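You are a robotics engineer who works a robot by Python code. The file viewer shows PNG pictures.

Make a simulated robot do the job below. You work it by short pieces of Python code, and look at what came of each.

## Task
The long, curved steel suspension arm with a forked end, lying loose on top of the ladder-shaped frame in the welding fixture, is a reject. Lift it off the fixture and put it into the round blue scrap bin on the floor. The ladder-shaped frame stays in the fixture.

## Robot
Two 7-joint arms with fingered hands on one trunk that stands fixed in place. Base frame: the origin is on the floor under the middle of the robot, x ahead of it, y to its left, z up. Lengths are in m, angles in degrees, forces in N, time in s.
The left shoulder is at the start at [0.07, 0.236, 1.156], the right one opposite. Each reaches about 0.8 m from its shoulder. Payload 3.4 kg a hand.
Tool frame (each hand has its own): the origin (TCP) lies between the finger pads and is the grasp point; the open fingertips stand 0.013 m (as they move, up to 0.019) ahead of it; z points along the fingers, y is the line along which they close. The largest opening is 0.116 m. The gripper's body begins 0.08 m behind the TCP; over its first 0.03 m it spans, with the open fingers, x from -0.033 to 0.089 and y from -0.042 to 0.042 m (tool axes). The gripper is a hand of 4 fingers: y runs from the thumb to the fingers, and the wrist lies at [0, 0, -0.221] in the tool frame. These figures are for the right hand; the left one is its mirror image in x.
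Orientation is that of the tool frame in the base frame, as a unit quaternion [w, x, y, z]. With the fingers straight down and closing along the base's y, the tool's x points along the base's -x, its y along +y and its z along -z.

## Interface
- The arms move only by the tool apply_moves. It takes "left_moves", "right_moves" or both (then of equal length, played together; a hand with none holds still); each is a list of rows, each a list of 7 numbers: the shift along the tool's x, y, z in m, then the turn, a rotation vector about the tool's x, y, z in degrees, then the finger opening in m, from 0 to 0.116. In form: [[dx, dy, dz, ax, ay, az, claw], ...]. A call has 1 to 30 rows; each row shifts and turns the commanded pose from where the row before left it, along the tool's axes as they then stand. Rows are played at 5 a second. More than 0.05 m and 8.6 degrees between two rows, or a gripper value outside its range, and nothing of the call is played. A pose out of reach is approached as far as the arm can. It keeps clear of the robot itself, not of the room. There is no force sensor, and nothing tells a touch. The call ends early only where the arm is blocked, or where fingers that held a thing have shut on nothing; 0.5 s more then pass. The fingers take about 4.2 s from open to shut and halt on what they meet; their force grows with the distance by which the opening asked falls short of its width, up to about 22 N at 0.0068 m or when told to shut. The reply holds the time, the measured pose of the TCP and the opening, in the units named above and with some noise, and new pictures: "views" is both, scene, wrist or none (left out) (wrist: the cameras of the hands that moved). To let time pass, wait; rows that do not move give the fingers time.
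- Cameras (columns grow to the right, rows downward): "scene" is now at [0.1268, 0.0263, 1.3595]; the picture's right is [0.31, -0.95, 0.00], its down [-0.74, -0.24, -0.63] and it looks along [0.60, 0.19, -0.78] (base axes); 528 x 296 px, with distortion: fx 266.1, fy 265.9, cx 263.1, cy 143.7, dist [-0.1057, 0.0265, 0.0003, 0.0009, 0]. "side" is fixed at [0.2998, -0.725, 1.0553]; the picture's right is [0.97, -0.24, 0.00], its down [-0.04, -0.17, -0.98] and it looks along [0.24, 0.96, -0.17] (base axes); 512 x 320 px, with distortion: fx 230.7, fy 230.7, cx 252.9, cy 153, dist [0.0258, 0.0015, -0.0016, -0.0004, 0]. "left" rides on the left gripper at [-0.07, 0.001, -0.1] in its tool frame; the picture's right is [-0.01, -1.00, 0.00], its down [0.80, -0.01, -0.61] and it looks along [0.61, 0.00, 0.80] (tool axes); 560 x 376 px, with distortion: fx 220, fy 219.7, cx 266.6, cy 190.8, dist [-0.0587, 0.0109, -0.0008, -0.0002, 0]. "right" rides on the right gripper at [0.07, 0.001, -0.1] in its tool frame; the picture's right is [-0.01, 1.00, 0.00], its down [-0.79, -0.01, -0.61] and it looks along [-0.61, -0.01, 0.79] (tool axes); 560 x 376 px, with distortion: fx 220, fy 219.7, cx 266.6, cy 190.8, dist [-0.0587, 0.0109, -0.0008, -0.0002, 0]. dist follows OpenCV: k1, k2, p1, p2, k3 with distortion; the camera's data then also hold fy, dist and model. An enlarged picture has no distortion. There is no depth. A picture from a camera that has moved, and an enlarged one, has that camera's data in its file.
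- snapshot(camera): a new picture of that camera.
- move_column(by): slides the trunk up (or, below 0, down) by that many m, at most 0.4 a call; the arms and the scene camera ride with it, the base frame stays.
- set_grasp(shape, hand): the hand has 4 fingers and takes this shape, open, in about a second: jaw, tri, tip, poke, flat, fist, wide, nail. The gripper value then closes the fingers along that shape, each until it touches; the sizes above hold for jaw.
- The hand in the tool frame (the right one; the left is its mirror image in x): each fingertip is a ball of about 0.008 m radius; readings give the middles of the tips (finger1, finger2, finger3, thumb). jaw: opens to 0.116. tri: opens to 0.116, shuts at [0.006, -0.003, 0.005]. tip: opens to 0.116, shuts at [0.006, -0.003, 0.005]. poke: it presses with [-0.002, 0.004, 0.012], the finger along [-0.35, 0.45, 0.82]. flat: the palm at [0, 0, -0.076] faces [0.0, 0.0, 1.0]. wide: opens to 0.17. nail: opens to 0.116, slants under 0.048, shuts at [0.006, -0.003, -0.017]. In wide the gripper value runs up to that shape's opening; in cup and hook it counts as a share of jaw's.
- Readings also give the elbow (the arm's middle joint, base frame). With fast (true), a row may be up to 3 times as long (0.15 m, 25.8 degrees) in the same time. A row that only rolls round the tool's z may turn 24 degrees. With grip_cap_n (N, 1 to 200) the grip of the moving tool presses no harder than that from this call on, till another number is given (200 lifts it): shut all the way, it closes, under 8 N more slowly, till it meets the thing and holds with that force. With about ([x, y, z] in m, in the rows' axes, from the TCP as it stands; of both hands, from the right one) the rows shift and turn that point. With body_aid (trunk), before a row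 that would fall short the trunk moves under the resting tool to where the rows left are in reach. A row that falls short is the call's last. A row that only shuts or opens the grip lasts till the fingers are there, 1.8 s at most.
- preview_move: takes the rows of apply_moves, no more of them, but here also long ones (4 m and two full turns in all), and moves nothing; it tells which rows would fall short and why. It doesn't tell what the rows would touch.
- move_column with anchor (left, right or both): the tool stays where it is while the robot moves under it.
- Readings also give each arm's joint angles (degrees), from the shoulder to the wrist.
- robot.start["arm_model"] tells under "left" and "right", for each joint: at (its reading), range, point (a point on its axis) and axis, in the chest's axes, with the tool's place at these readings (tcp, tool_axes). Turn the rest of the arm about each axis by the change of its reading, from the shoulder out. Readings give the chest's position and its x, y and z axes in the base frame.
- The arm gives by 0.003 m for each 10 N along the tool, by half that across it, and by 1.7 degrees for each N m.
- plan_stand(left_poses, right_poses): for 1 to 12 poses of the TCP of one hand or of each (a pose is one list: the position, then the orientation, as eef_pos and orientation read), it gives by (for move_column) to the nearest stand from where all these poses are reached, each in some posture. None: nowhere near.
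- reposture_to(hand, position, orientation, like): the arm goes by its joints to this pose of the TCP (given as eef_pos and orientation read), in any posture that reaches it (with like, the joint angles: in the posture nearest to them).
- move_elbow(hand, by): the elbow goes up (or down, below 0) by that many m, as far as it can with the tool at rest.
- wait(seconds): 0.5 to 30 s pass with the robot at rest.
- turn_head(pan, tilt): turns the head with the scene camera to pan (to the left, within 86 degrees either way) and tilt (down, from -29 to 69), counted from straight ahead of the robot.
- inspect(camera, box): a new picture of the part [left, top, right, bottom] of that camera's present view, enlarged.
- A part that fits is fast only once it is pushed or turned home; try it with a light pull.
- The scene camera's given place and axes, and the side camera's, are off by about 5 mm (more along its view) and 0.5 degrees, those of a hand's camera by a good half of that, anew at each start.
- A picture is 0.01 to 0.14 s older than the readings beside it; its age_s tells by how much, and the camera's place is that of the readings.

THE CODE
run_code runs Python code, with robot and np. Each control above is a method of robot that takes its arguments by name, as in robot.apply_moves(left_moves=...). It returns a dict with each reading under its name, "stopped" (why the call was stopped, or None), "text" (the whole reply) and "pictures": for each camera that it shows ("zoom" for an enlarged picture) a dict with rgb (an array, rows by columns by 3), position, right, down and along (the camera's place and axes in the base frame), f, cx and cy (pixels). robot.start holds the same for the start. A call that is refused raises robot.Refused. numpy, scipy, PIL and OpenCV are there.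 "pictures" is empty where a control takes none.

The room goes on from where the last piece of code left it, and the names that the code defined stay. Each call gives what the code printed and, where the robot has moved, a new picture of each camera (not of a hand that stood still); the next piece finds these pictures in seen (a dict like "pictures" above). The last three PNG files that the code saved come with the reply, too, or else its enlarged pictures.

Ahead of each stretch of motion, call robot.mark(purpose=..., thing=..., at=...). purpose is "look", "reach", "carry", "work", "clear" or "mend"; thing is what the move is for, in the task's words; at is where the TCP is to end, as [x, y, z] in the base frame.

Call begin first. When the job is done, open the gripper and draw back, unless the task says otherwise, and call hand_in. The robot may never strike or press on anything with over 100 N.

Request:
begin()

```text
The code runs in /workdir/runs/start0.
t: 0.0
left_eef_pos: [0.31, 0.4654, 1.2395]
left_orientation: [-0.001, 0.0, 1.0, -0.002]
left_width: 0.1159
left_shape: jaw
left_fingertips: [[-0.0192, 0.0667, 0.005], [0.0194, 0.0659, 0.0043], [0.0197, -0.0667, 0.0047], [-0.0188, -0.0659, 0.005]]
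left_joint angles: [21.0, 129.0, 2.2, 90.0, -50.4, 112.7, -88.5]
left_elbow: [0.0363, 0.4496, 1.3287]
right_eef_pos: [0.4109, 0.0112, 1.2945]
right_orientation: [-0.001, 0.0, 1.0, 0.0]
right_width: 0.116
right_shape: jaw
right_fingertips: [[0.0186, 0.0666, 0.0051], [-0.0188, 0.0655, 0.0045], [-0.0194, -0.0659, 0.0048], [0.0198, -0.0652, 0.0046]]
right_joint angles: [142.4, -2.2, -102.2, 46.9, -40.6, 115.1, 144.8]
right_elbow: [0.2404, -0.1981, 1.3676]
trunk travel left (down, up): [-0.663, 0.277]
chest position: [0.003, 0.0017, 1.157]
chest axes: [[1.0, 0.0, -0.0018], [0.0, 1.0, -0.0017], [0.0018, 0.0017, 1.0]]
head pan, tilt: [17.9, 51.0]
at 0 s; pictures: scene, right, left, side
```

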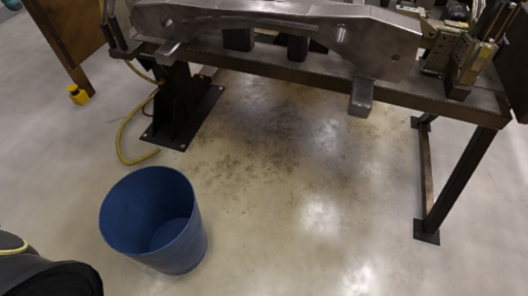

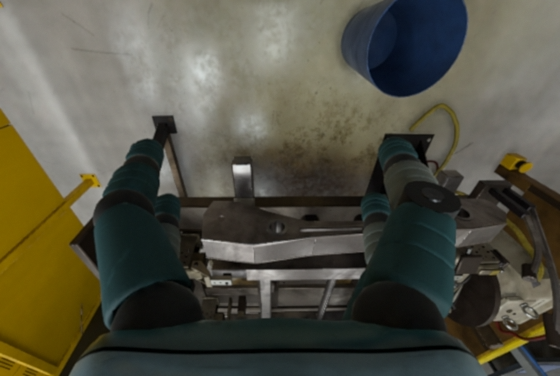

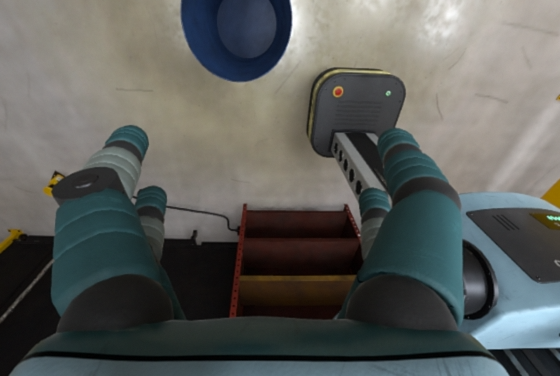

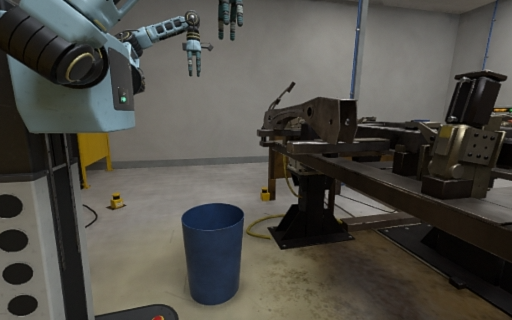

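```python
import json
print({k:v for k,v in robot.start.items() if k not in('pictures',)})
for k,p in robot.start['pictures'].items():
    print(k,{a:b for a,b in p.items() if a!='rgb'})
r=robot.inspect(camera='side',box=[240,60,400,180])
print(r['text']); print({a:b for a,b in r['pictures']['zoom'].items() if a!='rgb'})
r2=robot.inspect(camera='right',box=[180,150,530,330])
r3=robot.inspect(camera='scene',box=[100,0,450,130])
```

```text
{'stopped': None, 'text': 't: 0.0\nleft_eef_pos: [0.31, 0.4654, 1.2395]\nleft_orientation: [-0.001, 0.0, 1.0, -0.002]\nleft_width: 0.1159\nleft_shape: jaw\nleft_fingertips: [[-0.0192, 0.0667, 0.005], [0.0194, 0.0659, 0.0043], [0.0197, -0.0667, 0.0047], [-0.0188, -0.0659, 0.005]]\nleft_joint angles: [21.0, 129.0, 2.2, 90.0, -50.4, 112.7, -88.5]\nleft_elbow: [0.0363, 0.4496, 1.3287]\nright_eef_pos: [0.4109, 0.0112, 1.2945]\nright_orientation: [-0.001, 0.0, 1.0, 0.0]\nright_width: 0.116\nright_shape: jaw\nright_fingertips: [[0.0186, 0.0666, 0.0051], [-0.0188, 0.0655, 0.0045], [-0.0194, -0.0659, 0.0048], [0.0198, -0.0652, 0.0046]]\nright_joint angles: [142.4, -2.2, -102.2, 46.9, -40.6, 115.1, 144.8]\nright_elbow: [0.2404, -0.1981, 1.3676]\ntrunk travel left (down, up): [-0.663, 0.277]\nchest position: [0.003, 0.0017, 1.157]\nchest axes: [[1.0, 0.0, -0.0018], [0.0, 1.0, -0.0017], [0.0018, 0.0017, 1.0]]\nhead pan, tilt: [17.9, 51.0]', 't': 0.0, 'left_eef_pos': [0.31, 0.4654, 1.2395], 'left_orientation': [-0.001, 0.0, 1.0, -0.002], 'left_width': 0.1159, 'left_shape': 'jaw', 'left_fingertips': [[-0.0192, 0.0667, 0.005], [0.0194, 0.0659, 0.0043], [0.0197, -0.0667, 0.0047], [-0.0188, -0.0659, 0.005]], 'left_joint angles': [21.0, 129.0, 2.2, 90.0, -50.4, 112.7, -88.5], 'left_elbow': [0.0363, 0.4496, 1.3287], 'right_eef_pos': [0.4109, 0.0112, 1.2945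], 'right_orientation': [-0.001, 0.0, 1.0, 0.0], 'right_width': 0.116, 'right_shape': 'jaw', 'right_fingertips': [[0.0186, 0.0666, 0.0051], [-0.0188, 0.0655, 0.0045], [-0.0194, -0.0659, 0.0048], [0.0198, -0.0652, 0.0046]], 'right_joint angles': [142.4, -2.2, -102.2, 46.9, -40.6, 115.1, 144.8], 'right_elbow': [0.2404, -0.1981, 1.3676], 'trunk travel left (down, up)': [-0.663, 0.277], 'chest position': [0.003, 0.0017, 1.157], 'chest axes': [[1.0, 0.0, -0.0018], [0.0, 1.0, -0.0017], [0.0018, 0.0017, 1.0]], 'head pan, tilt': [17.9, 51.0], 'arm_model': {'left': {'at': [21.04, 129.05, 2.19, 90.02, -50.43, 112.68, -88.5], 'range': [[-66.0, 170.0], [-23.0, 147.0], [-147.0, 147.0], [2.0, 144.0], [-164.0, 164.0], [-115.0, 115.0], [-172.0, 172.0]], 'point': [[0.0679, 0.1673, 0.0005], [0.0679, 0.2342, 0.0006], [0.0493, 0.2978, 0.0489], [0.0322, 0.4456, 0.1728], [0.1152, 0.4654, 0.2273], [0.3053, 0.4603, 0.3074], [0.3055, 0.4604, 0.2524]], 'axis': [[0.0, -1.0, -0.0017], [0.9327, -0.0006, 0.3607], [0.2272, -0.7757, -0.5888], [0.3156, 0.6306, -0.709], [-0.9213, 0.025, -0.388], [0.0261, 0.9997, 0.0024], [-0.0026, -0.0023, 1.0]], 'slides': [False, False, False, False, False, False, False], 'tcp': [0.3059, 0.4608, 0.086], 'tool_axes': [[-1.0, 0.0, -0.0026], [0.0, 1.0, 0.0023], [0.0026, 0.0023, -1.0]]}, 'right': {'at': [142.43, -2.2, -102.24, 46.94, -40.59, 115.08, 144.84], 'range': [[-66.0, 170.0], [-23.0, 147.0], [-147.0, 147.0], [2.0, 144.0], [-164.0, 164.0], [-115.0, 115.0], [-172.0, 172.0]], 'point': [[0.0679, -0.1711, -0.0001], [0.0679, -0.238, -0.0002], [0.1178, -0.235, 0.0649], [0.2384, -0.1999, 0.2122], [0.2989, -0.1465, 0.2734], [0.4065, 0.006, 0.3615], [0.4066, 0.0062, 0.3065]], 'axis': [[0.0, -1.0, -0.0017], [0.7937, 0.001, -0.6083], [0.6079, 0.037, 0.7932], [-0.7806, 0.2108, 0.5884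], [0.5213, 0.7389, 0.4269], [-0.8171, 0.5765, 0.0], [0.0019, 0.0027, -1.0]], 'slides': [False, False, False, False, False, False, False], 'tcp': [0.4069, 0.0067, 0.1401], 'tool_axes': [[-1.0, 0.0007, -0.0019], [0.0006, 1.0, 0.0027], [0.0019, 0.0027, -1.0]]}}}
scene {'position': array([0.1268, 0.0263, 1.3595]), 'right': array([ 0.3081, -0.9514,  0.001 ]), 'down': array([-0.741 , -0.2406, -0.627 ]), 'along': array([ 0.5967,  0.1924, -0.7791]), 'f': 266.1, 'cx': 263.1, 'cy': 143.7, 'fy': 265.9, 'dist': array([-0.1057,  0.0265,  0.0003,  0.0009,  0.    ]), 'model': 'radial', 'age_s': 0.035}
right {'position': array([0.3426, 0.0124, 1.3954]), 'right': array([ 1.04e-02,  1.00e+00, -4.00e-04]), 'down': array([ 0.7958, -0.0081,  0.6054]), 'along': array([ 0.6053, -0.0066, -0.796 ]), 'f': 220.0, 'cx': 266.6, 'cy': 190.8, 'fy': 219.7, 'dist': array([-0.0587,  0.0109, -0.0008, -0.0002,  0.    ]), 'model': 'radial', 'age_s': 0.033}
left {'position': array([0.3815, 0.4656, 1.3397]), 'right': array([ 0.0102, -1.    ,  0.0011]), 'down': array([-0.7942, -0.0074,  0.6077]), 'along': array([-0.6076, -0.0071, -0.7942]), 'f': 220.0, 'cx': 266.6, 'cy': 190.8, 'fy': 219.7, 'dist': array([-0.0587,  0.0109, -0.0008, -0.0002,  0.    ]), 'model': 'radial', 'age_s': 0.047}
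side {'position': array([ 0.2998, -0.725 ,  1.0553]), 'right': array([ 0.9701, -0.2425,  0.    ]), 'down': array([-0.0421, -0.1682, -0.9849]), 'along': array([ 0.2389,  0.9554, -0.1734]), 'f': 230.7, 'cx': 252.9, 'cy': 153.0, 'fy': 230.7, 'dist': array([ 0.0258,  0.0015, -0.0016, -0.0004,  0.    ]), 'model': 'radial', 'age_s': 0.107}
2.68 times; it has an f, cx and cy of its own
{'position': array([ 0.2998, -0.725 ,  1.0553]), 'right': array([ 0.9701, -0.2425,  0.    ]), 'down': array([-0.0421, -0.1682, -0.9849]), 'along': array([ 0.2389,  0.9554, -0.1734]), 'f': 617.8, 'cx': 78.1, 'cy': 247.6, 'age_s': 0.107}
at 0 s; pictures: 002_zoom.png, 003_zoom.png, 004_zoom.png
```

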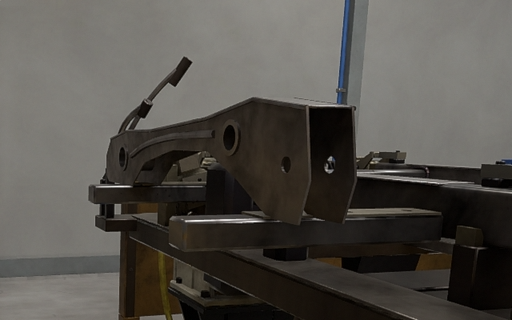

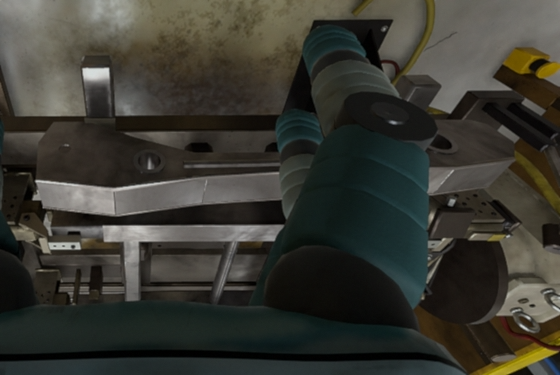

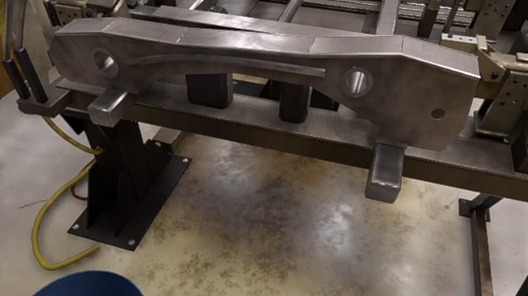

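```python
robot.mark(purpose='look',thing='suspension arm on the fixture',at=[0.41,0.011,1.2945])
start_pics=robot.start['pictures']
z_side=r['pictures']['zoom']; z_right=r2['pictures']['zoom']; z_scene0=r3['pictures']['zoom']
h=robot.turn_head(pan=12,tilt=33)
print(h['text'])
sc=h['pictures']['scene']; print({a:b for a,b in sc.items() if a!='rgb'})
```

```text
t: 1.2
left_eef_pos: [0.3097, 0.4651, 1.2397]
left_orientation: [-0.001, 0.0, 1.0, -0.002]
left_width: 0.1159
left_shape: jaw
left_fingertips: [[-0.0192, 0.0667, 0.005], [0.0194, 0.0659, 0.0043], [0.0197, -0.0667, 0.0047], [-0.0188, -0.0659, 0.005]]
left_joint angles: [21.0, 129.1, 2.2, 90.0, -50.4, 112.8, -88.5]
left_elbow: [0.0363, 0.4496, 1.3287]
right_eef_pos: [0.4108, 0.0111, 1.2942]
right_orientation: [-0.002, 0.0, 1.0, -0.001]
right_width: 0.116
right_shape: jaw
right_fingertips: [[0.0186, 0.0666, 0.0051], [-0.0188, 0.0655, 0.0045], [-0.0194, -0.0659, 0.0048], [0.0198, -0.0652, 0.0046]]
right_joint angles: [142.4, -2.2, -102.2, 47.0, -40.6, 115.1, 144.9]
right_elbow: [0.2404, -0.1981, 1.3676]
trunk travel left (down, up): [-0.663, 0.277]
chest position: [0.003, 0.0017, 1.157]
chest axes: [[1.0, 0.0, -0.0018], [0.0, 1.0, -0.0017], [0.0018, 0.0017, 1.0]]
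head pan, tilt: [12.1, 32.9]
{'position': array([0.1425, 0.0216, 1.3867]), 'right': array([ 0.2092, -0.9779,  0.0012]), 'down': array([-0.5331, -0.1151, -0.8382]), 'along': array([ 0.8198,  0.1747, -0.5453]), 'f': 266.1, 'cx': 263.1, 'cy': 143.7, 'fy': 265.9, 'dist': array([-0.1057,  0.0265,  0.0003,  0.0009,  0.    ]), 'model': 'radial', 'age_s': 0.017}
at 1 s; pictures: scene, side
```

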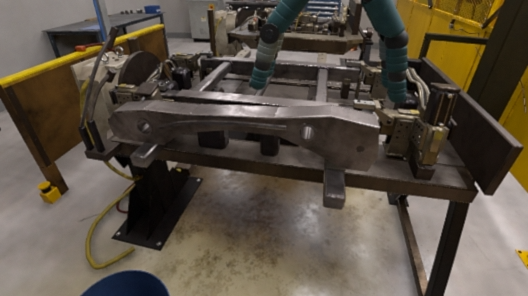

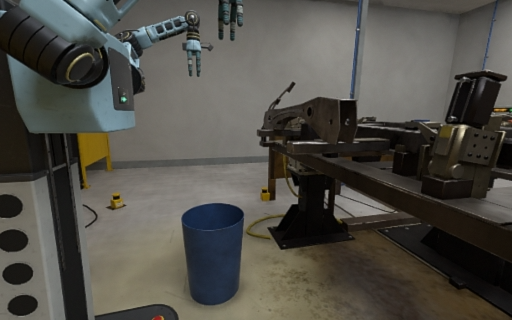

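```python
from PIL import Image, ImageDraw
import cv2
Z={}
def zoom(name,cam,box,scale=2):
    p=robot.inspect(camera=cam,box=box)['pictures']['zoom']
    Z[name]=p
    im=Image.fromarray(p['rgb']); 
    a=np.asarray(im).astype(float)/255
    im=Image.fromarray((a**0.65*255).astype(np.uint8)).resize((im.width*scale,im.height*scale),Image.BICUBIC)
    im.save(name+'.png')
    print(name,p['rgb'].shape,{a:b for a,b in p.items() if a in('f','cx','cy')})
    return p
zoom('sL','scene',[85,70,245,170]);zoom('sR','scene',[260,80,420,215]);zoom('sd','side',[250,75,380,165])
```

```text
sL (296, 528, 3) {'f': 746.1, 'cx': 553.6, 'cy': 218.7}
sR (296, 528, 3) {'f': 559.6, 'cx': 95.3, 'cy': 139.6}
sd (320, 512, 3) {'f': 823.6, 'cx': 35.7, 'cy': 277.0}
at 1 s; pictures: sL.png, sR.png, sd.png
```

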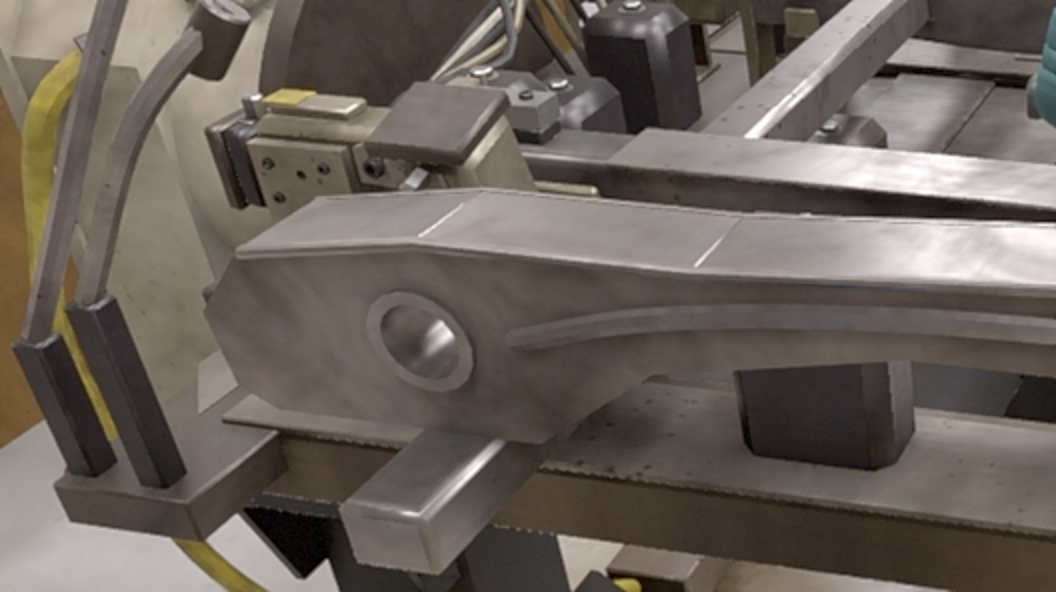

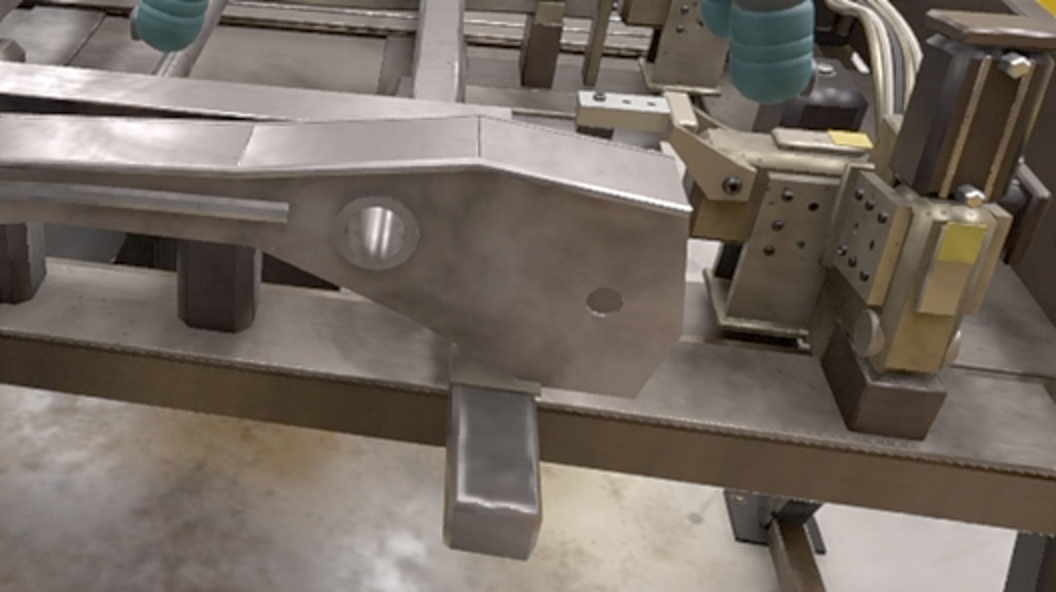

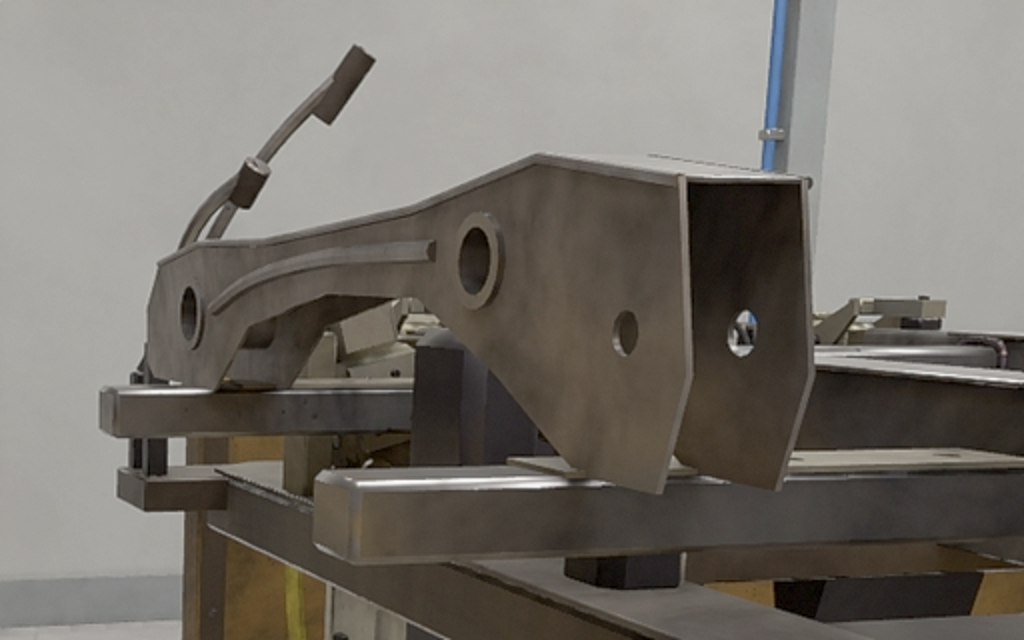

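```python
def ray(p,u,v,s=1):
    u=(u+0.5)/s-0.5; v=(v+0.5)/s-0.5
    if 'dist' in p and p['dist'] is not None:
        K=np.array([[p['f'],0,p['cx']],[0,p.get('fy',p['f']),p['cy']],[0,0,1]])
        x,y=cv2.undistortPointsIter(np.array([[[u,v]]],float),K,np.array(p['dist'],float),None,None,(3,100,1e-9))[0,0]
    else:
        x=(u-p['cx'])/p['f']; y=(v-p['cy'])/p['f']
    d=x*np.array(p['right'])+y*np.array(p['down'])+np.array(p['along'])
    return np.array(p['position'],float),d/np.linalg.norm(d)
def tri(*rs):
    A=np.zeros((3,3));b=np.zeros(3)
    for o,d in rs:
        M=np.eye(3)-np.outer(d,d);A+=M;b+=M@o
    x=np.linalg.solve(A,b)
    return x,[float(np.linalg.norm(np.cross(x-o,d))) for o,d in rs]
def proj(p,X,s=1):
    X=np.atleast_2d(X)-np.array(p['position'])
    c=np.stack([X@np.array(p['right']),X@np.array(p['down']),X@np.array(p['along'])],1)
    K=np.array([[p['f'],0,p['cx']],[0,p.get('fy',p['f']),p['cy']],[0,0,1]])
    uv=cv2.projectPoints(c,np.zeros(3),np.zeros(3),K,np.array(p.get('dist',np.zeros(5)),float))[0][:,0]
    return (uv+0.5)*s-0.5
def onplane(r,n,c):
    o,d=r;n=np.array(n,float);return o+d*(c-o@n)/(d@n)
np.set_printoptions(precision=4,suppress=True,linewidth=160)
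F={'small hole':(('sR',604,301),('sd',625,333)),
'big hole R':(('sR',376,233),('sd',475,260)),
'top fork near':(('sR',690,212),('sd',682,177)),
'top fork far':(('sR',676,156),('sd',808,179)),
'peak near':(('sR',479,165),('sd',538,155)),
'peak far':(('sR',480,116),('sd',650,156)),
'fork bottom':(('sR',637,397),('sd',660,492)),
'fork mid':(('sR',683,335),('sd',690,376)),
'rib R':(('sR',288,212),('sd',432,250)),
'hole L':(('sL',419,341),('sd',188,313)),
'top L near':(('sL',237,255),('sd',159,263)),
'peak L near':(('sL',417,242),('sd',197,243)),
'tip L':(('sL',205,315),('sd',148,305)),
'bot L':(('sL',541,443),('sd',217,388)),
'bar R front bottom right':(('sR',530,560),('sd',352,563)),
'bar L front bottom right':(('sL',440,574),('sd',115,437)),
'torch':(('sL',222,15),('sd',257,166)),
}
P={}
for k,v in F.items():
    x,e=tri(*[ray(Z[n],u,w,2) for n,u,w in v]);P[k]=x;print(k,x,np.round(e,4))
s0=start_pics['scene']
zoom('bside','side',[150,190,280,315]);zoom('bleft','left',[160,0,320,100]);zoom('bright','right',[325,0,485,110])
```

```text
small hole [ 0.7017 -0.0966  1.0293] [0.0033 0.0033]
big hole R [0.6981 0.0338 1.06  ] [0.003 0.003]
top fork near [ 0.7021 -0.1285  1.0918] [0.0022 0.0022]
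top fork far [ 0.7618 -0.1284  1.0935] [0.0042 0.0042]
peak near [ 0.7011 -0.0169  1.1076] [0.0026 0.0026]
peak far [ 0.7601 -0.0169  1.1089] [0.0036 0.0036]
fork bottom [ 0.7023 -0.1281  0.9649] [0.0031 0.0031]
fork mid [ 0.7021 -0.1429  1.0134] [0.0025 0.0025]
rib R [0.7001 0.0849 1.0658] [0.0036 0.0036]
hole L [0.6978 0.4888 1.0218] [0.0042 0.0042]
top L near [0.7014 0.5802 1.0587] [0.003 0.003]
peak L near [0.7006 0.4769 1.0749] [0.0046 0.0046]
tip L [0.7007 0.6107 1.0233] [0.0019 0.0019]
bot L [0.7035 0.4378 0.9668] [0.0026 0.0026]
bar R front bottom right [ 0.5924 -0.0685  0.9292] [0.0032 0.0032]
bar L front bottom right [0.6327 0.4602 0.9309] [0.0042 0.0042]
torch [0.8074 0.6426 1.1412] [0.0032 0.0032]
bside (320, 512, 3) {'f': 597.4, 'cx': 353.3, 'cy': -95.5}
bleft (375, 560, 3) {'f': 733.8, 'cx': 373.8, 'cy': 675.6}
bright (375, 560, 3) {'f': 666.5, 'cx': -166.8, 'cy': 623.1}
at 1 s; pictures: bside.png, bleft.png, bright.png
```

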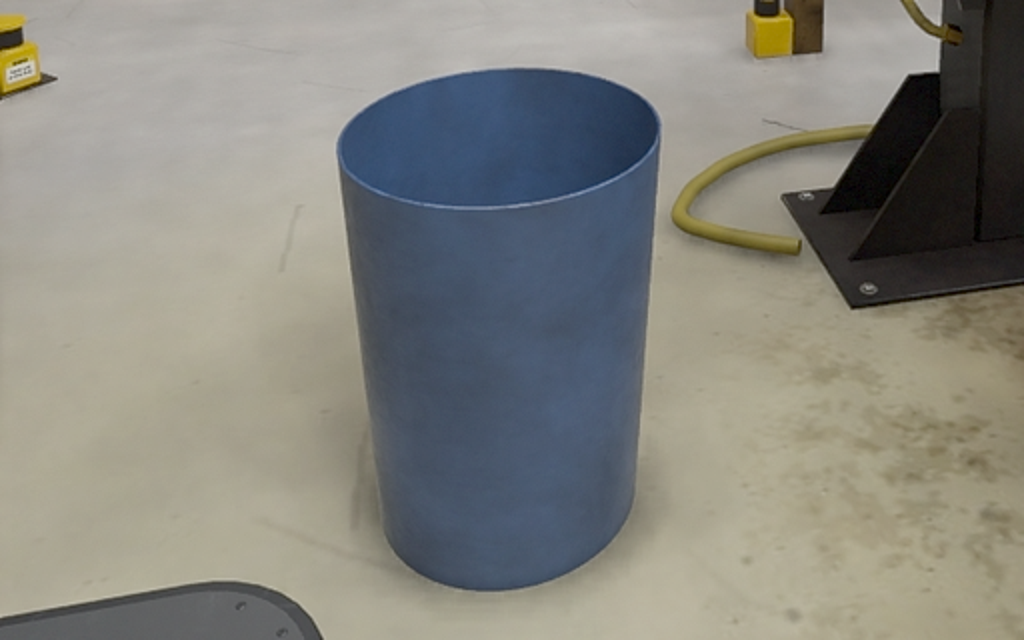

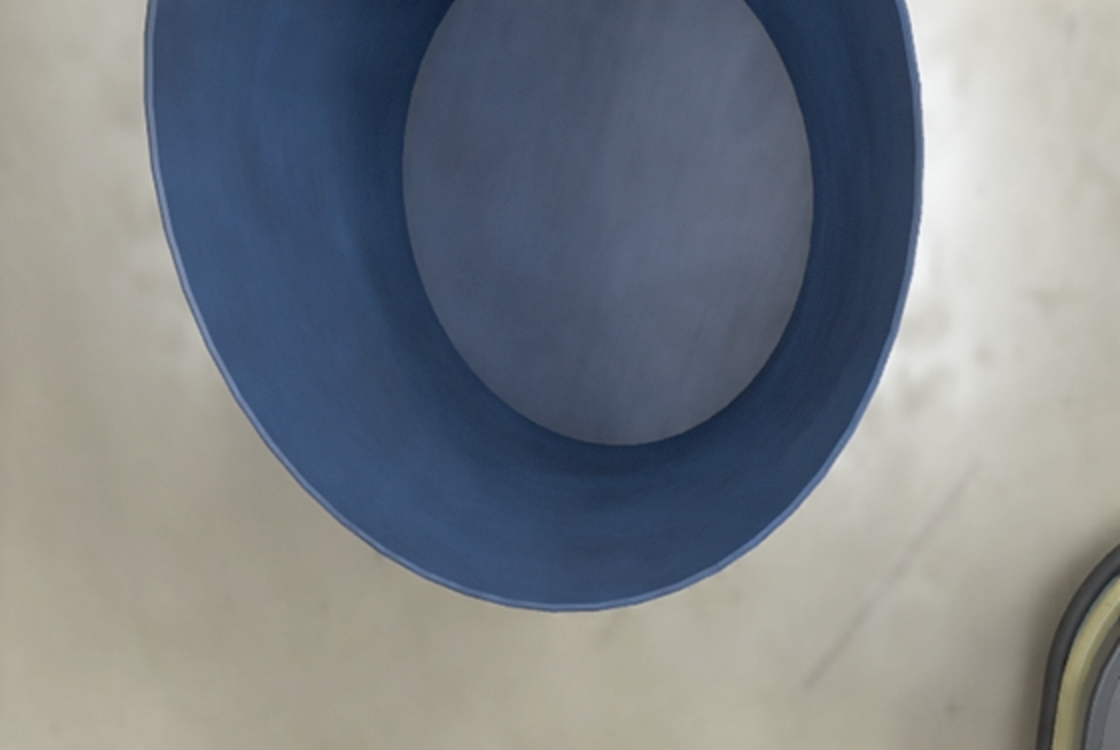

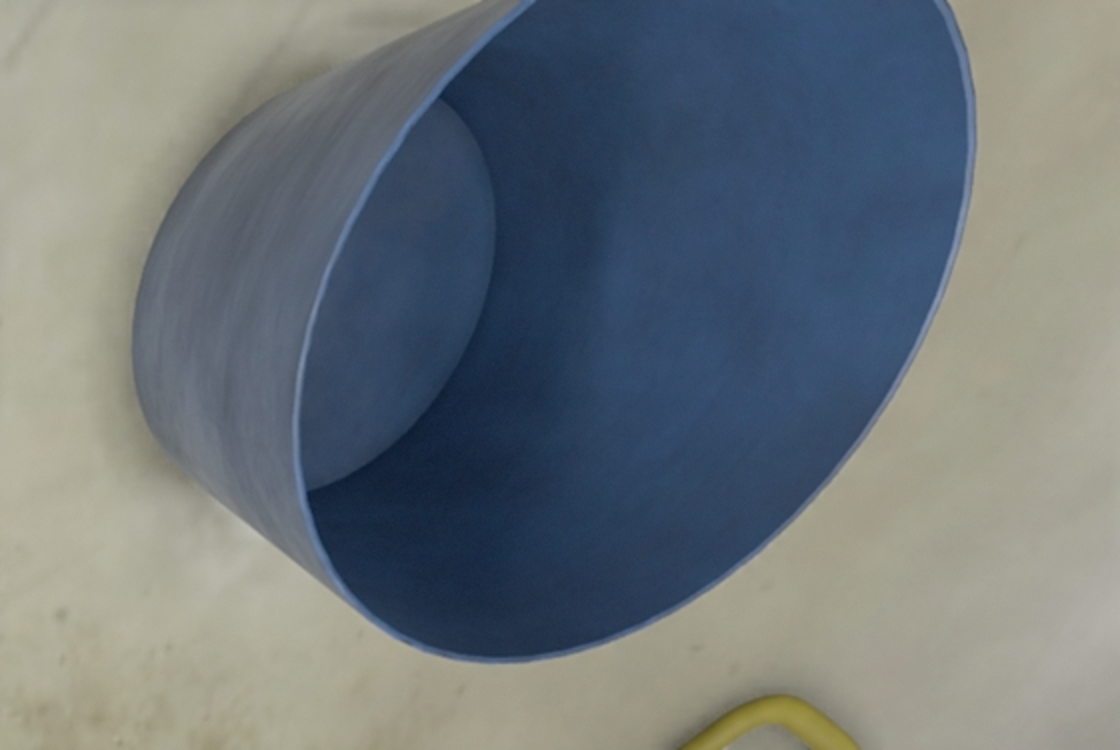

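```python
from scipy.optimize import least_squares
rim={'bside':[(338,150),(360,110),(420,82),(520,68),(600,80),(660,125),(640,163),(580,193),(480,208),(400,199),(355,177)],
'bleft':[(149,40),(160,200),(215,360),(320,505),(450,585),(570,609),(700,578),(810,490),(880,365),(920,180),(905,10)],
'bright':[(525,5),(410,125),(330,265),(298,420),(330,565),(400,638),(500,660),(640,626),(780,530),(900,380),(965,220),(968,80)]}
def fit(pts,zfix=None):
    rs=[ray(Z[n],u,v,2) for n,l in pts.items() for u,v in l]
    def res(q):
        z=q[3] if zfix is None else zfix
        return [np.linalg.norm(onplane(r_,[0,0,1],z)[:2]-q[:2])-q[2] for r_ in rs]
    s=least_squares(res,[0.3,0.5,0.17,0.55]);return s.x,np.abs(s.fun).max()
print('rim',fit(rim))
print('bottom out',fit({'bside':[(386,535),(420,574),(490,590),(560,578),(610,543),(634,500)],'bright':[(133,350),(150,260),(200,170),(260,108)]},0.0))
print('bottom in',fit({'bleft':[(403,170),(420,50),(440,320),(520,410),(620,445),(720,410),(790,320),(813,200),(790,70)],'bright':[(445,100),(495,220),(470,340),(400,440),(310,490)]}))
print('bottom in',fit({'bleft':[(403,170),(420,50),(440,320),(520,410),(620,445),(720,410),(790,320),(813,200),(790,70)],'bright':[(445,100),(495,220),(470,340),(400,440),(310,490)]},0.005))
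zoom('sM','scene',[170,80,310,160]);zoom('sd2','side',[255,92,325,142]);zoom('rM','right',[260,195,380,290])
```

```text
rim (array([0.3889, 0.56  , 0.1774, 0.4653]), np.float64(0.011169349799530354))
bottom out (array([0.3834, 0.5636, 0.1469, 0.55  ]), np.float64(0.008071593915540909))
bottom in (array([0.3928, 0.5255, 0.0997, 0.4755]), np.float64(0.048450109933405455))
bottom in (array([0.3934, 0.5614, 0.1463, 0.55  ]), np.float64(0.003652246999373665))
sM (296, 528, 3) {'f': 966.6, 'cx': 350.4, 'cy': 236.2}
sd2 (320, 512, 3) {'f': 1480.6, 'cx': 18.3, 'cy': 390.0}
rM (375, 560, 3) {'f': 842.8, 'cx': 69.3, 'cy': -16.2}
at 1 s; pictures: sM.png, sd2.png, rM.png
```

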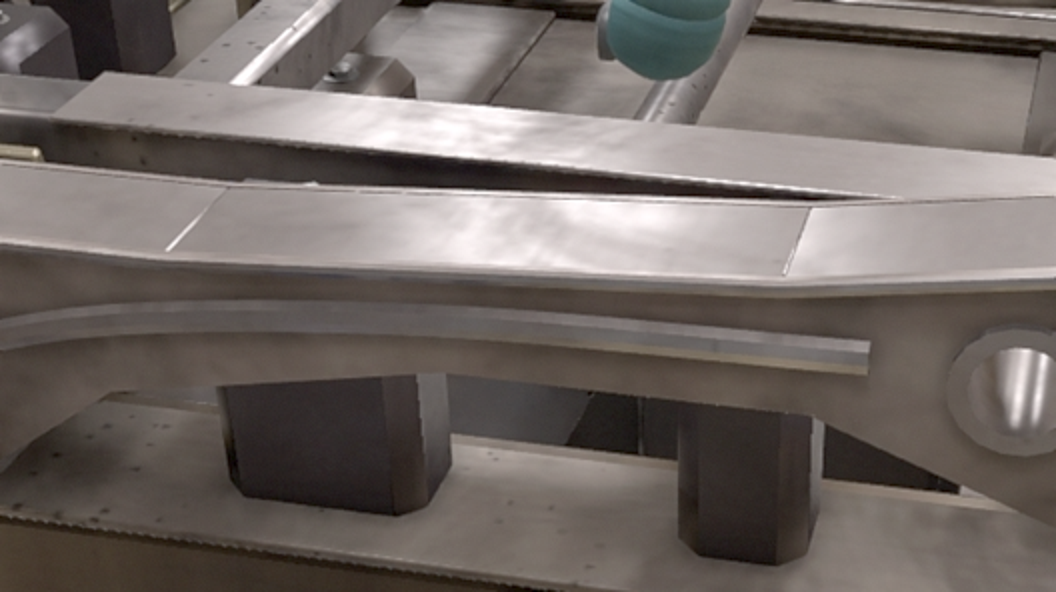

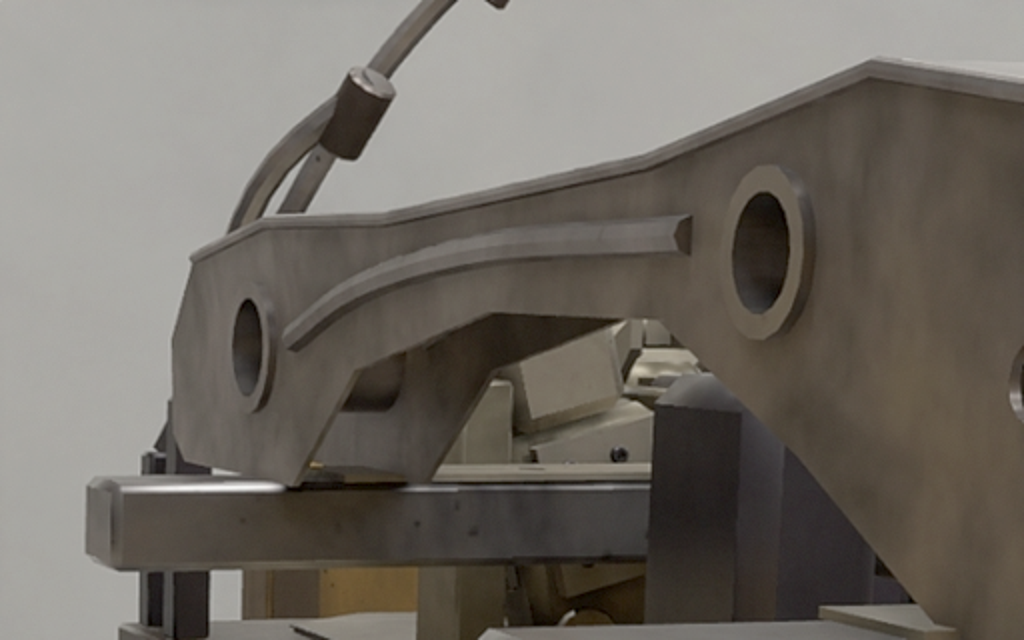

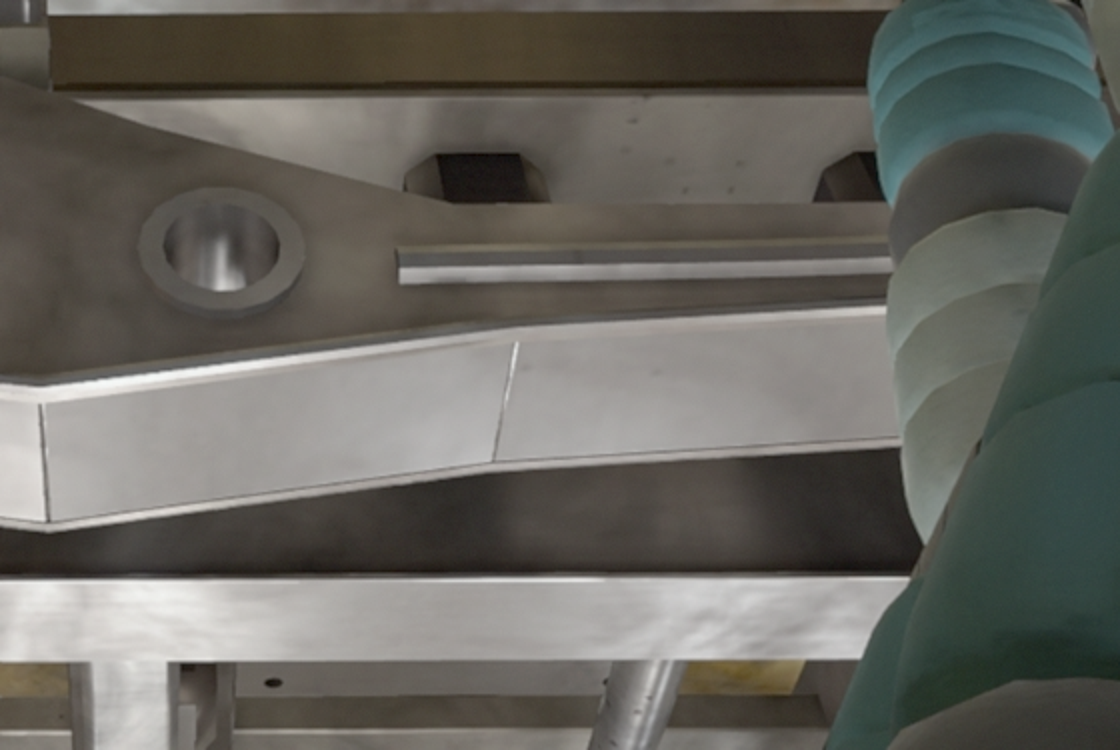

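```python
X0=0.7015
out=[('sR',690,212),('sR',479,165),('sM',783,283),('sM',165,256),('sL',417,242),('sL',237,255),('sL',205,315),('sL',243,392),('sL',541,443),('sM',110,392),('sM',430,372),('sM',812,414),('sR',520,385),('sR',637,397),('sR',683,335)]
O=np.array([onplane(ray(Z[n],u,v,2),[1,0,0],X0) for n,u,v in out]);print(O)
print('side');
for u,v in [(873,60),(645,157),(385,213),(265,217),(192,258),(172,340),(175,455),(298,486),(357,370),(493,314),(660,318)]:
    print(onplane(ray(Z['sd2'],u,v,2),[1,0,0],X0))
print('right')
for u,v in [(43,385),(517,328),(450,203),(880,202),(880,303),(221,246),(398,265)]:
    print(onplane(ray(Z['rM'],u,v,2),[1,0,0],X0))
print('hole3',tri(ray(Z['rM'],221,247,2),ray(Z['sd2'],763,252,2)),tri(ray(Z['sR'],376,233,2),ray(Z['sd2'],763,252,2)))
y,z=O[:,1],O[:,2];y2,z2=np.roll(y,-1),np.roll(z,-1);c=y*z2-y2*z;A=c.sum()/2
print('area',A,'centroid',((y+y2)*c).sum()/6/A,((z+z2)*c).sum()/6/A)
from scipy.spatial import ConvexHull
H=O[ConvexHull(O[:,1:]).vertices];y,z=H[:,1],H[:,2];y2,z2=np.roll(y,-1),np.roll(z,-1);c=y*z2-y2*z;A=c.sum()/2
print('hull',A,((y+y2)*c).sum()/6/A,((z+z2)*c).sum()/6/A)
zoom('sd3','side',[300,90,420,200]);zoom('sd4','side',[90,0,270,110]);zoom('rL','right',[420,160,560,300])
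```

```text
[[ 0.7015 -0.1288  1.0945]
 [ 0.7015 -0.0176  1.1102]
 [ 0.7015  0.1134  1.093 ]
 [ 0.7015  0.3338  1.0794]
 [ 0.7015  0.4745  1.0795]
 [ 0.7015  0.5779  1.062 ]
 [ 0.7015  0.6099  1.025 ]
 [ 0.7015  0.604   0.98  ]
 [ 0.7015  0.4346  0.9714]
 [ 0.7015  0.3654  1.0199]
 [ 0.7015  0.2388  1.0439]
 [ 0.7015  0.1022  1.0441]
 [ 0.7015 -0.0615  0.9671]
 [ 0.7015 -0.1281  0.9693]
 [ 0.7015 -0.143   1.0166]]
side
[ 0.7015 -0.0123  1.1062]
[0.7015 0.1208 1.0858]
[0.7015 0.3425 1.0724]
[0.7015 0.4851 1.0728]
[0.7015 0.5899 1.0558]
[0.7015 0.6207 1.018 ]
[0.7015 0.6143 0.9647]
[0.7015 0.4374 0.9631]
[0.7015 0.3697 1.0129]
[0.7015 0.2359 1.0367]
[0.7015 0.1066 1.0378]
right
[ 0.7015 -0.0174  1.1052]
[0.7015 0.1117 1.0866]
[0.7015 0.1003 1.0386]
[0.7015 0.2273 1.0393]
[0.7015 0.2137 1.0784]
[0.7015 0.0318 1.0554]
[0.7015 0.082  1.0632]
hole3 (array([0.6969, 0.0321, 1.0582]), [0.0014554102700340466, 0.001455410270034009]) (array([0.6985, 0.0338, 1.0598]), [0.003024675545208804, 0.003024675545208803])
area -0.06001215972406545 centroid 0.21137168105700596 1.0417775070893234
hull 0.08911503149099018 0.20673100590339175 1.031573367946937
sd3 (320, 512, 3) {'f': 673.3, 'cx': -53.4, 'cy': 182.9}
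sd4 (320, 512, 3) {'f': 665.0, 'cx': 462.6, 'cy': 438.1}
rL (375, 560, 3) {'f': 542.6, 'cx': -235.3, 'cy': 81.2}
at 1 s; pictures: sd3.png, sd4.png, rL.png
```

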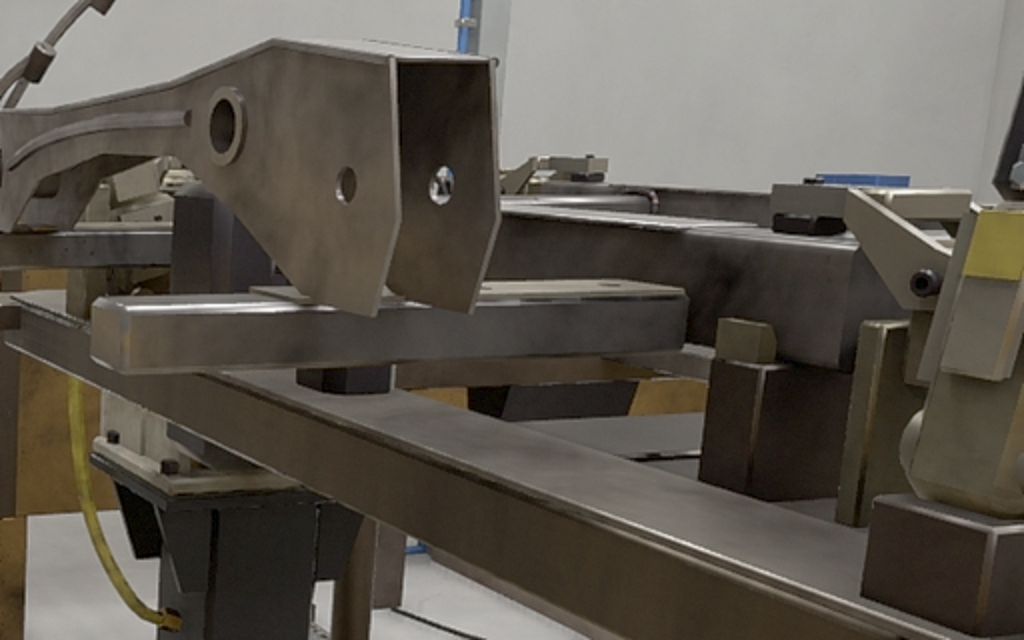

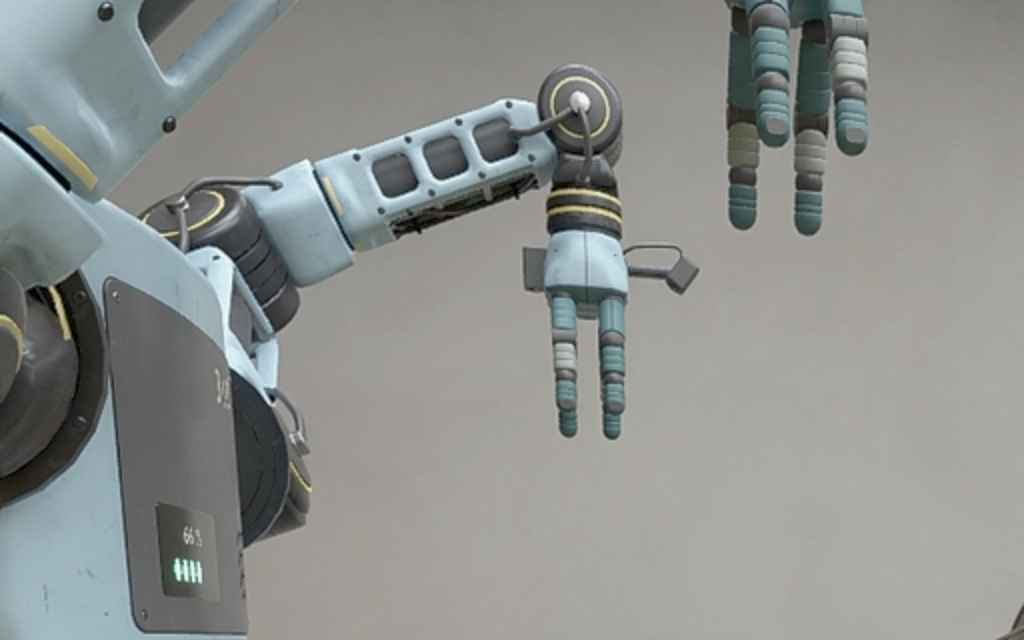

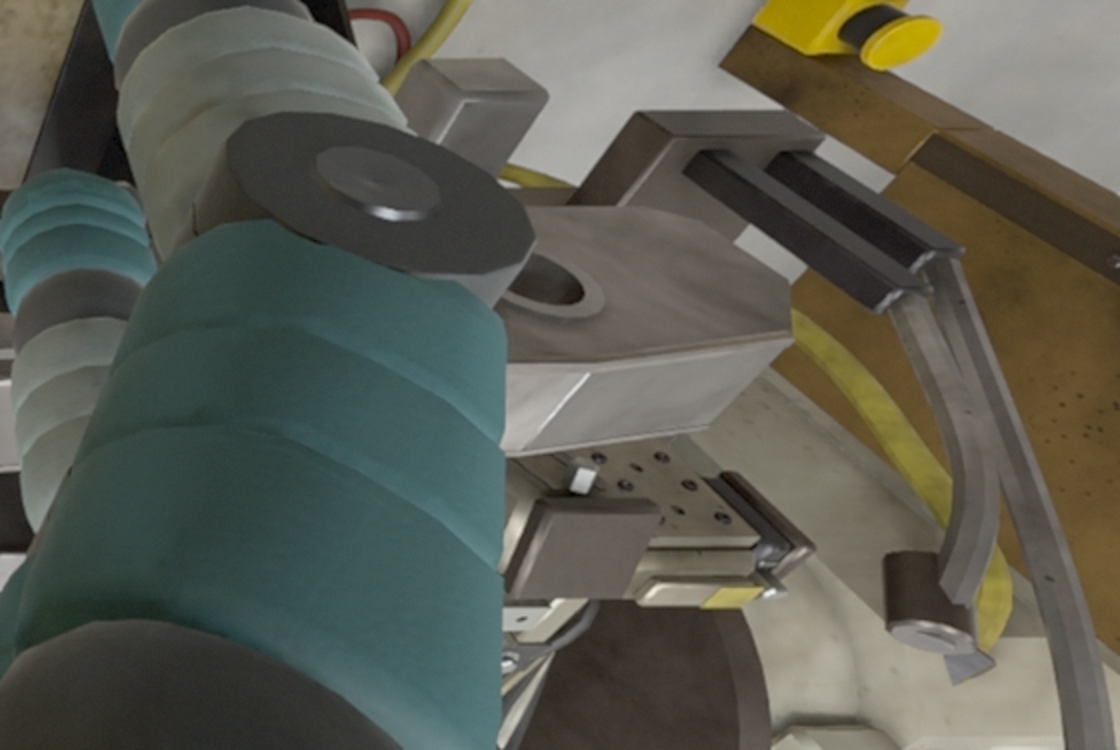

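```python
zoom('fing','scene',[230,0,440,118]);zoom('fing2','left',[30,100,290,340]);zoom('sd5','side',[270,105,350,175])
```

```text
fing (296, 528, 3) {'f': 611.5, 'cx': 85.1, 'cy': 355.3}
fing2 (375, 560, 3) {'f': 319.9, 'cx': 447.8, 'cy': 140.5}
sd5 (320, 512, 3) {'f': 1056.6, 'cx': -4.7, 'cy': 219.1}
at 1 s; pictures: fing.png, fing2.png, sd5.png
```

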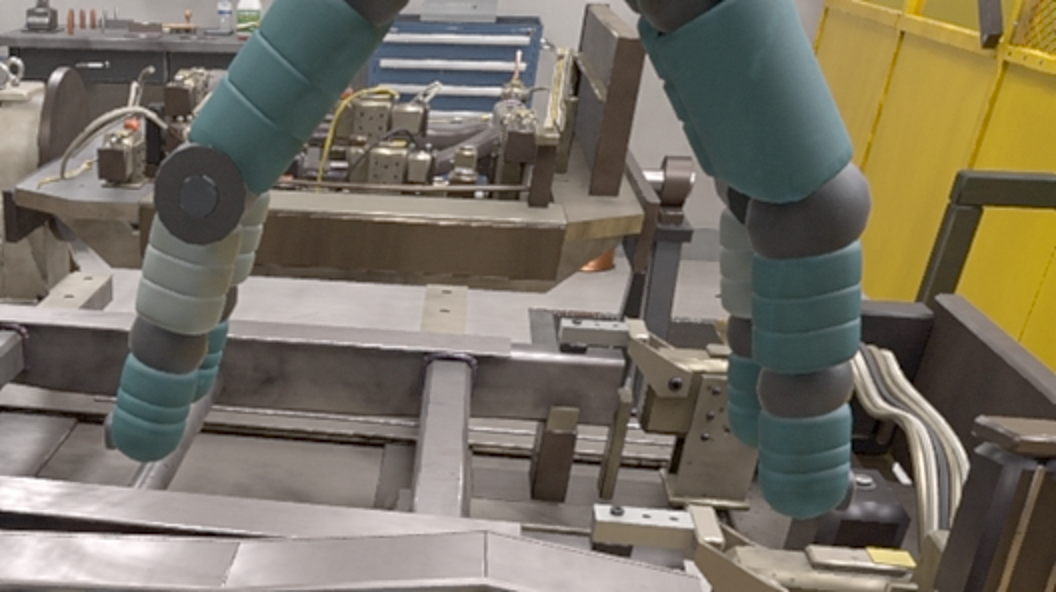

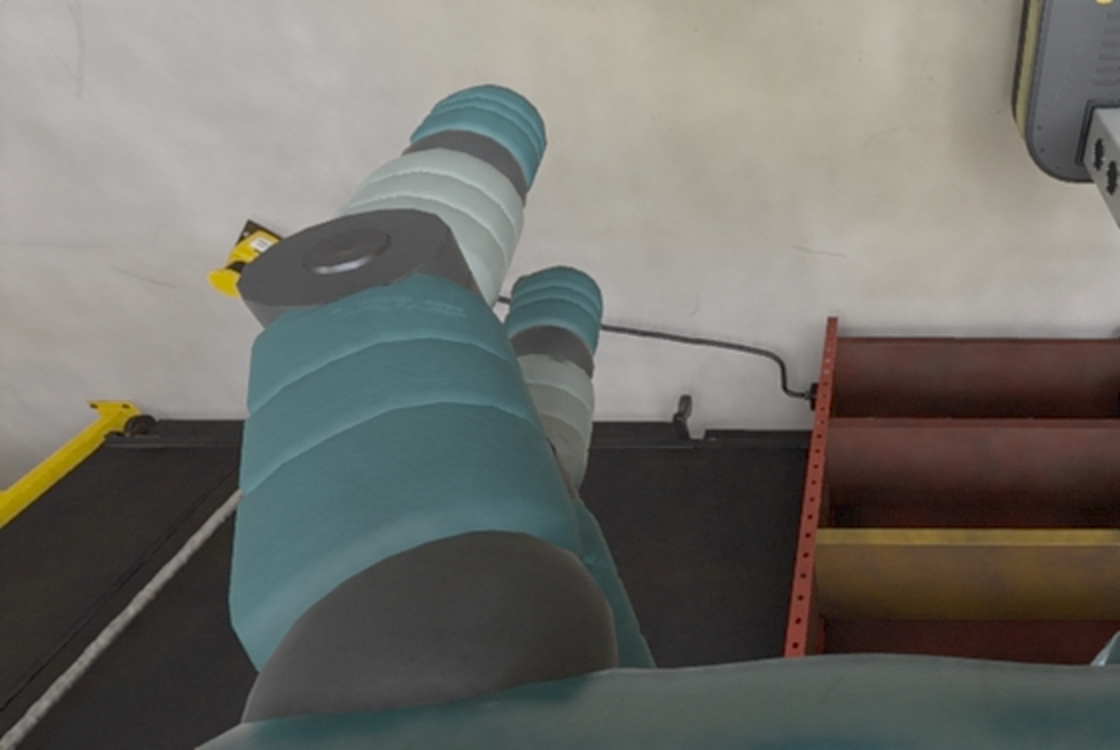

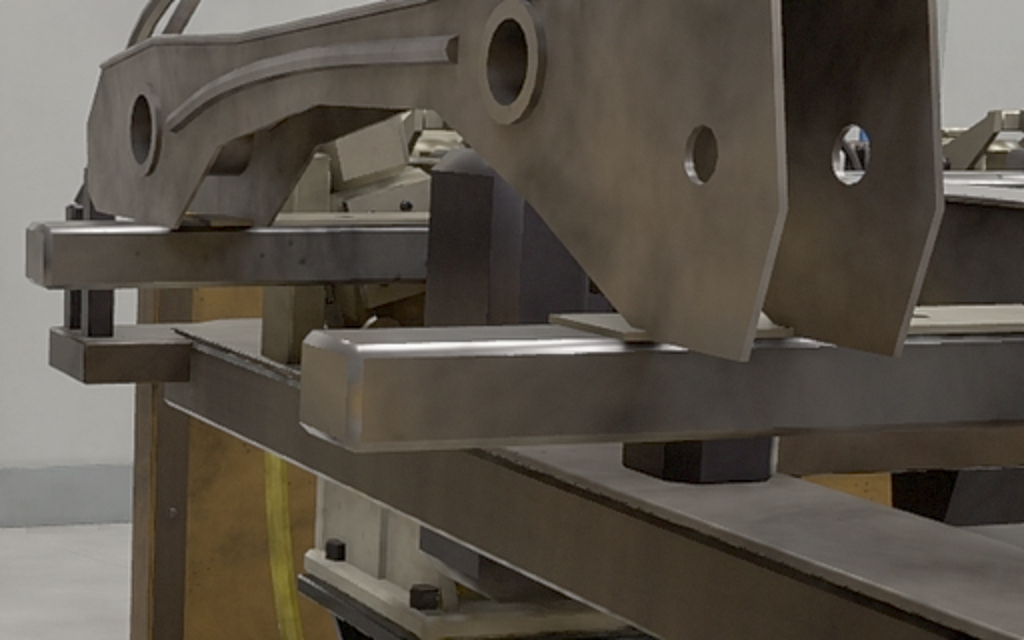

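```python
b,e=tri(ray(Z['sL'],222,421,2),ray(Z['sd5'],172,329,2));print('beam corner',b,e)
print('post R base',tri(ray(Z['sM'],778,565,2),ray(Z['rM'],437,153,2)),tri(ray(Z['sM'],697,557,2),ray(Z['rM'],520,153,2)))
print('post L base',tri(ray(Z['sM'],395,515,2),ray(Z['rM'],858,152,2)))
for u,v in [(232,480),(245,497),(395,515),(428,503),(452,465),(680,535),(697,557),(778,565),(808,552)]:
    print(onplane(ray(Z['sM'],u,v,2),[0,0,1],b[2]+0.003))
for u,v,yy in [(432,172,0.36),(492,178,0.29),(460,150,0.35)]:
    print('post top',onplane(ray(Z['sd5'],u,v,2),[0,1,0],yy))
print('rod1 holder top',tri(ray(Z['sL'],92,302,2),ray(Z['rL'],905,295,2)))
print('rod2 holder top',tri(ray(Z['sL'],38,342,2),ray(Z['rL'],938,260,2)))
print('torch top',tri(ray(Z['sL'],225,12,2),ray(Z['rL'],930,637,2),ray(Z['sd2'],371,83,2)))
print('frame rail near edge', tri(ray(Z['sM'],783,187,2),ray(Z['rM'],500,577,2)))
for u,v in [(380,-10),(203,192),(168,345),(148,425),(680,-10),(808,215),(805,380),(805,475)]:
    print('finger',onplane(ray(Z['fing'],u,v,2),[1,0,0],0.4109-0.019)-[0.4109,0.0112,1.2945])
```

```text
beam corner [0.8101 0.7468 0.8687] [0.006115393586553267, 0.006115393586553019]
post R base (array([0.8214, 0.1303, 0.8913]), [0.0017060723380874483, 0.0017060723380874657]) (array([0.8281, 0.1671, 0.8849]), [0.0026275385430101017, 0.0026275385430100866])
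post L base (array([0.8293, 0.3082, 0.8854]), [0.003745610318129994, 0.003745610318129703])
[0.8625 0.408  0.8717]
[0.8499 0.3959 0.8717]
[0.8505 0.3204 0.8717]
[0.8635 0.3085 0.8717]
[0.8978 0.3078 0.8717]
[0.8628 0.1852 0.8717]
[0.8472 0.1737 0.8717]
[0.8489 0.1364 0.8717]
[0.8619 0.1247 0.8717]
post top [0.8231 0.36   0.9978]
post top [0.8235 0.29   0.998 ]
post top [0.8345 0.35   1.0101]
rod1 holder top (array([0.7436, 0.7225, 0.993 ]), [0.005898184149190985, 0.005898184149191195])
rod2 holder top (array([0.7541, 0.7855, 0.9549]), [0.005266055162239372, 0.005266055162239559])
torch top (array([0.8064, 0.6344, 1.1404]), [0.006667770720017442, 0.005901150788111679, 0.004200139251195377])
frame rail near edge (array([0.9106, 0.1454, 1.0289]), [0.003720457322033118, 0.0037204573220331622])
finger [-0.019   0.0264  0.0814]
finger [-0.019   0.0573  0.0473]
finger [-0.019   0.0642  0.0172]
finger [-0.019   0.0687 -0.0004]
finger [-0.019  -0.0232  0.0819]
finger [-0.019  -0.0524  0.0476]
finger [-0.019  -0.0597  0.0183]
finger [-0.019  -0.0646 -0.0004]
at 1 s; pictures: none, as the robot has not moved
```

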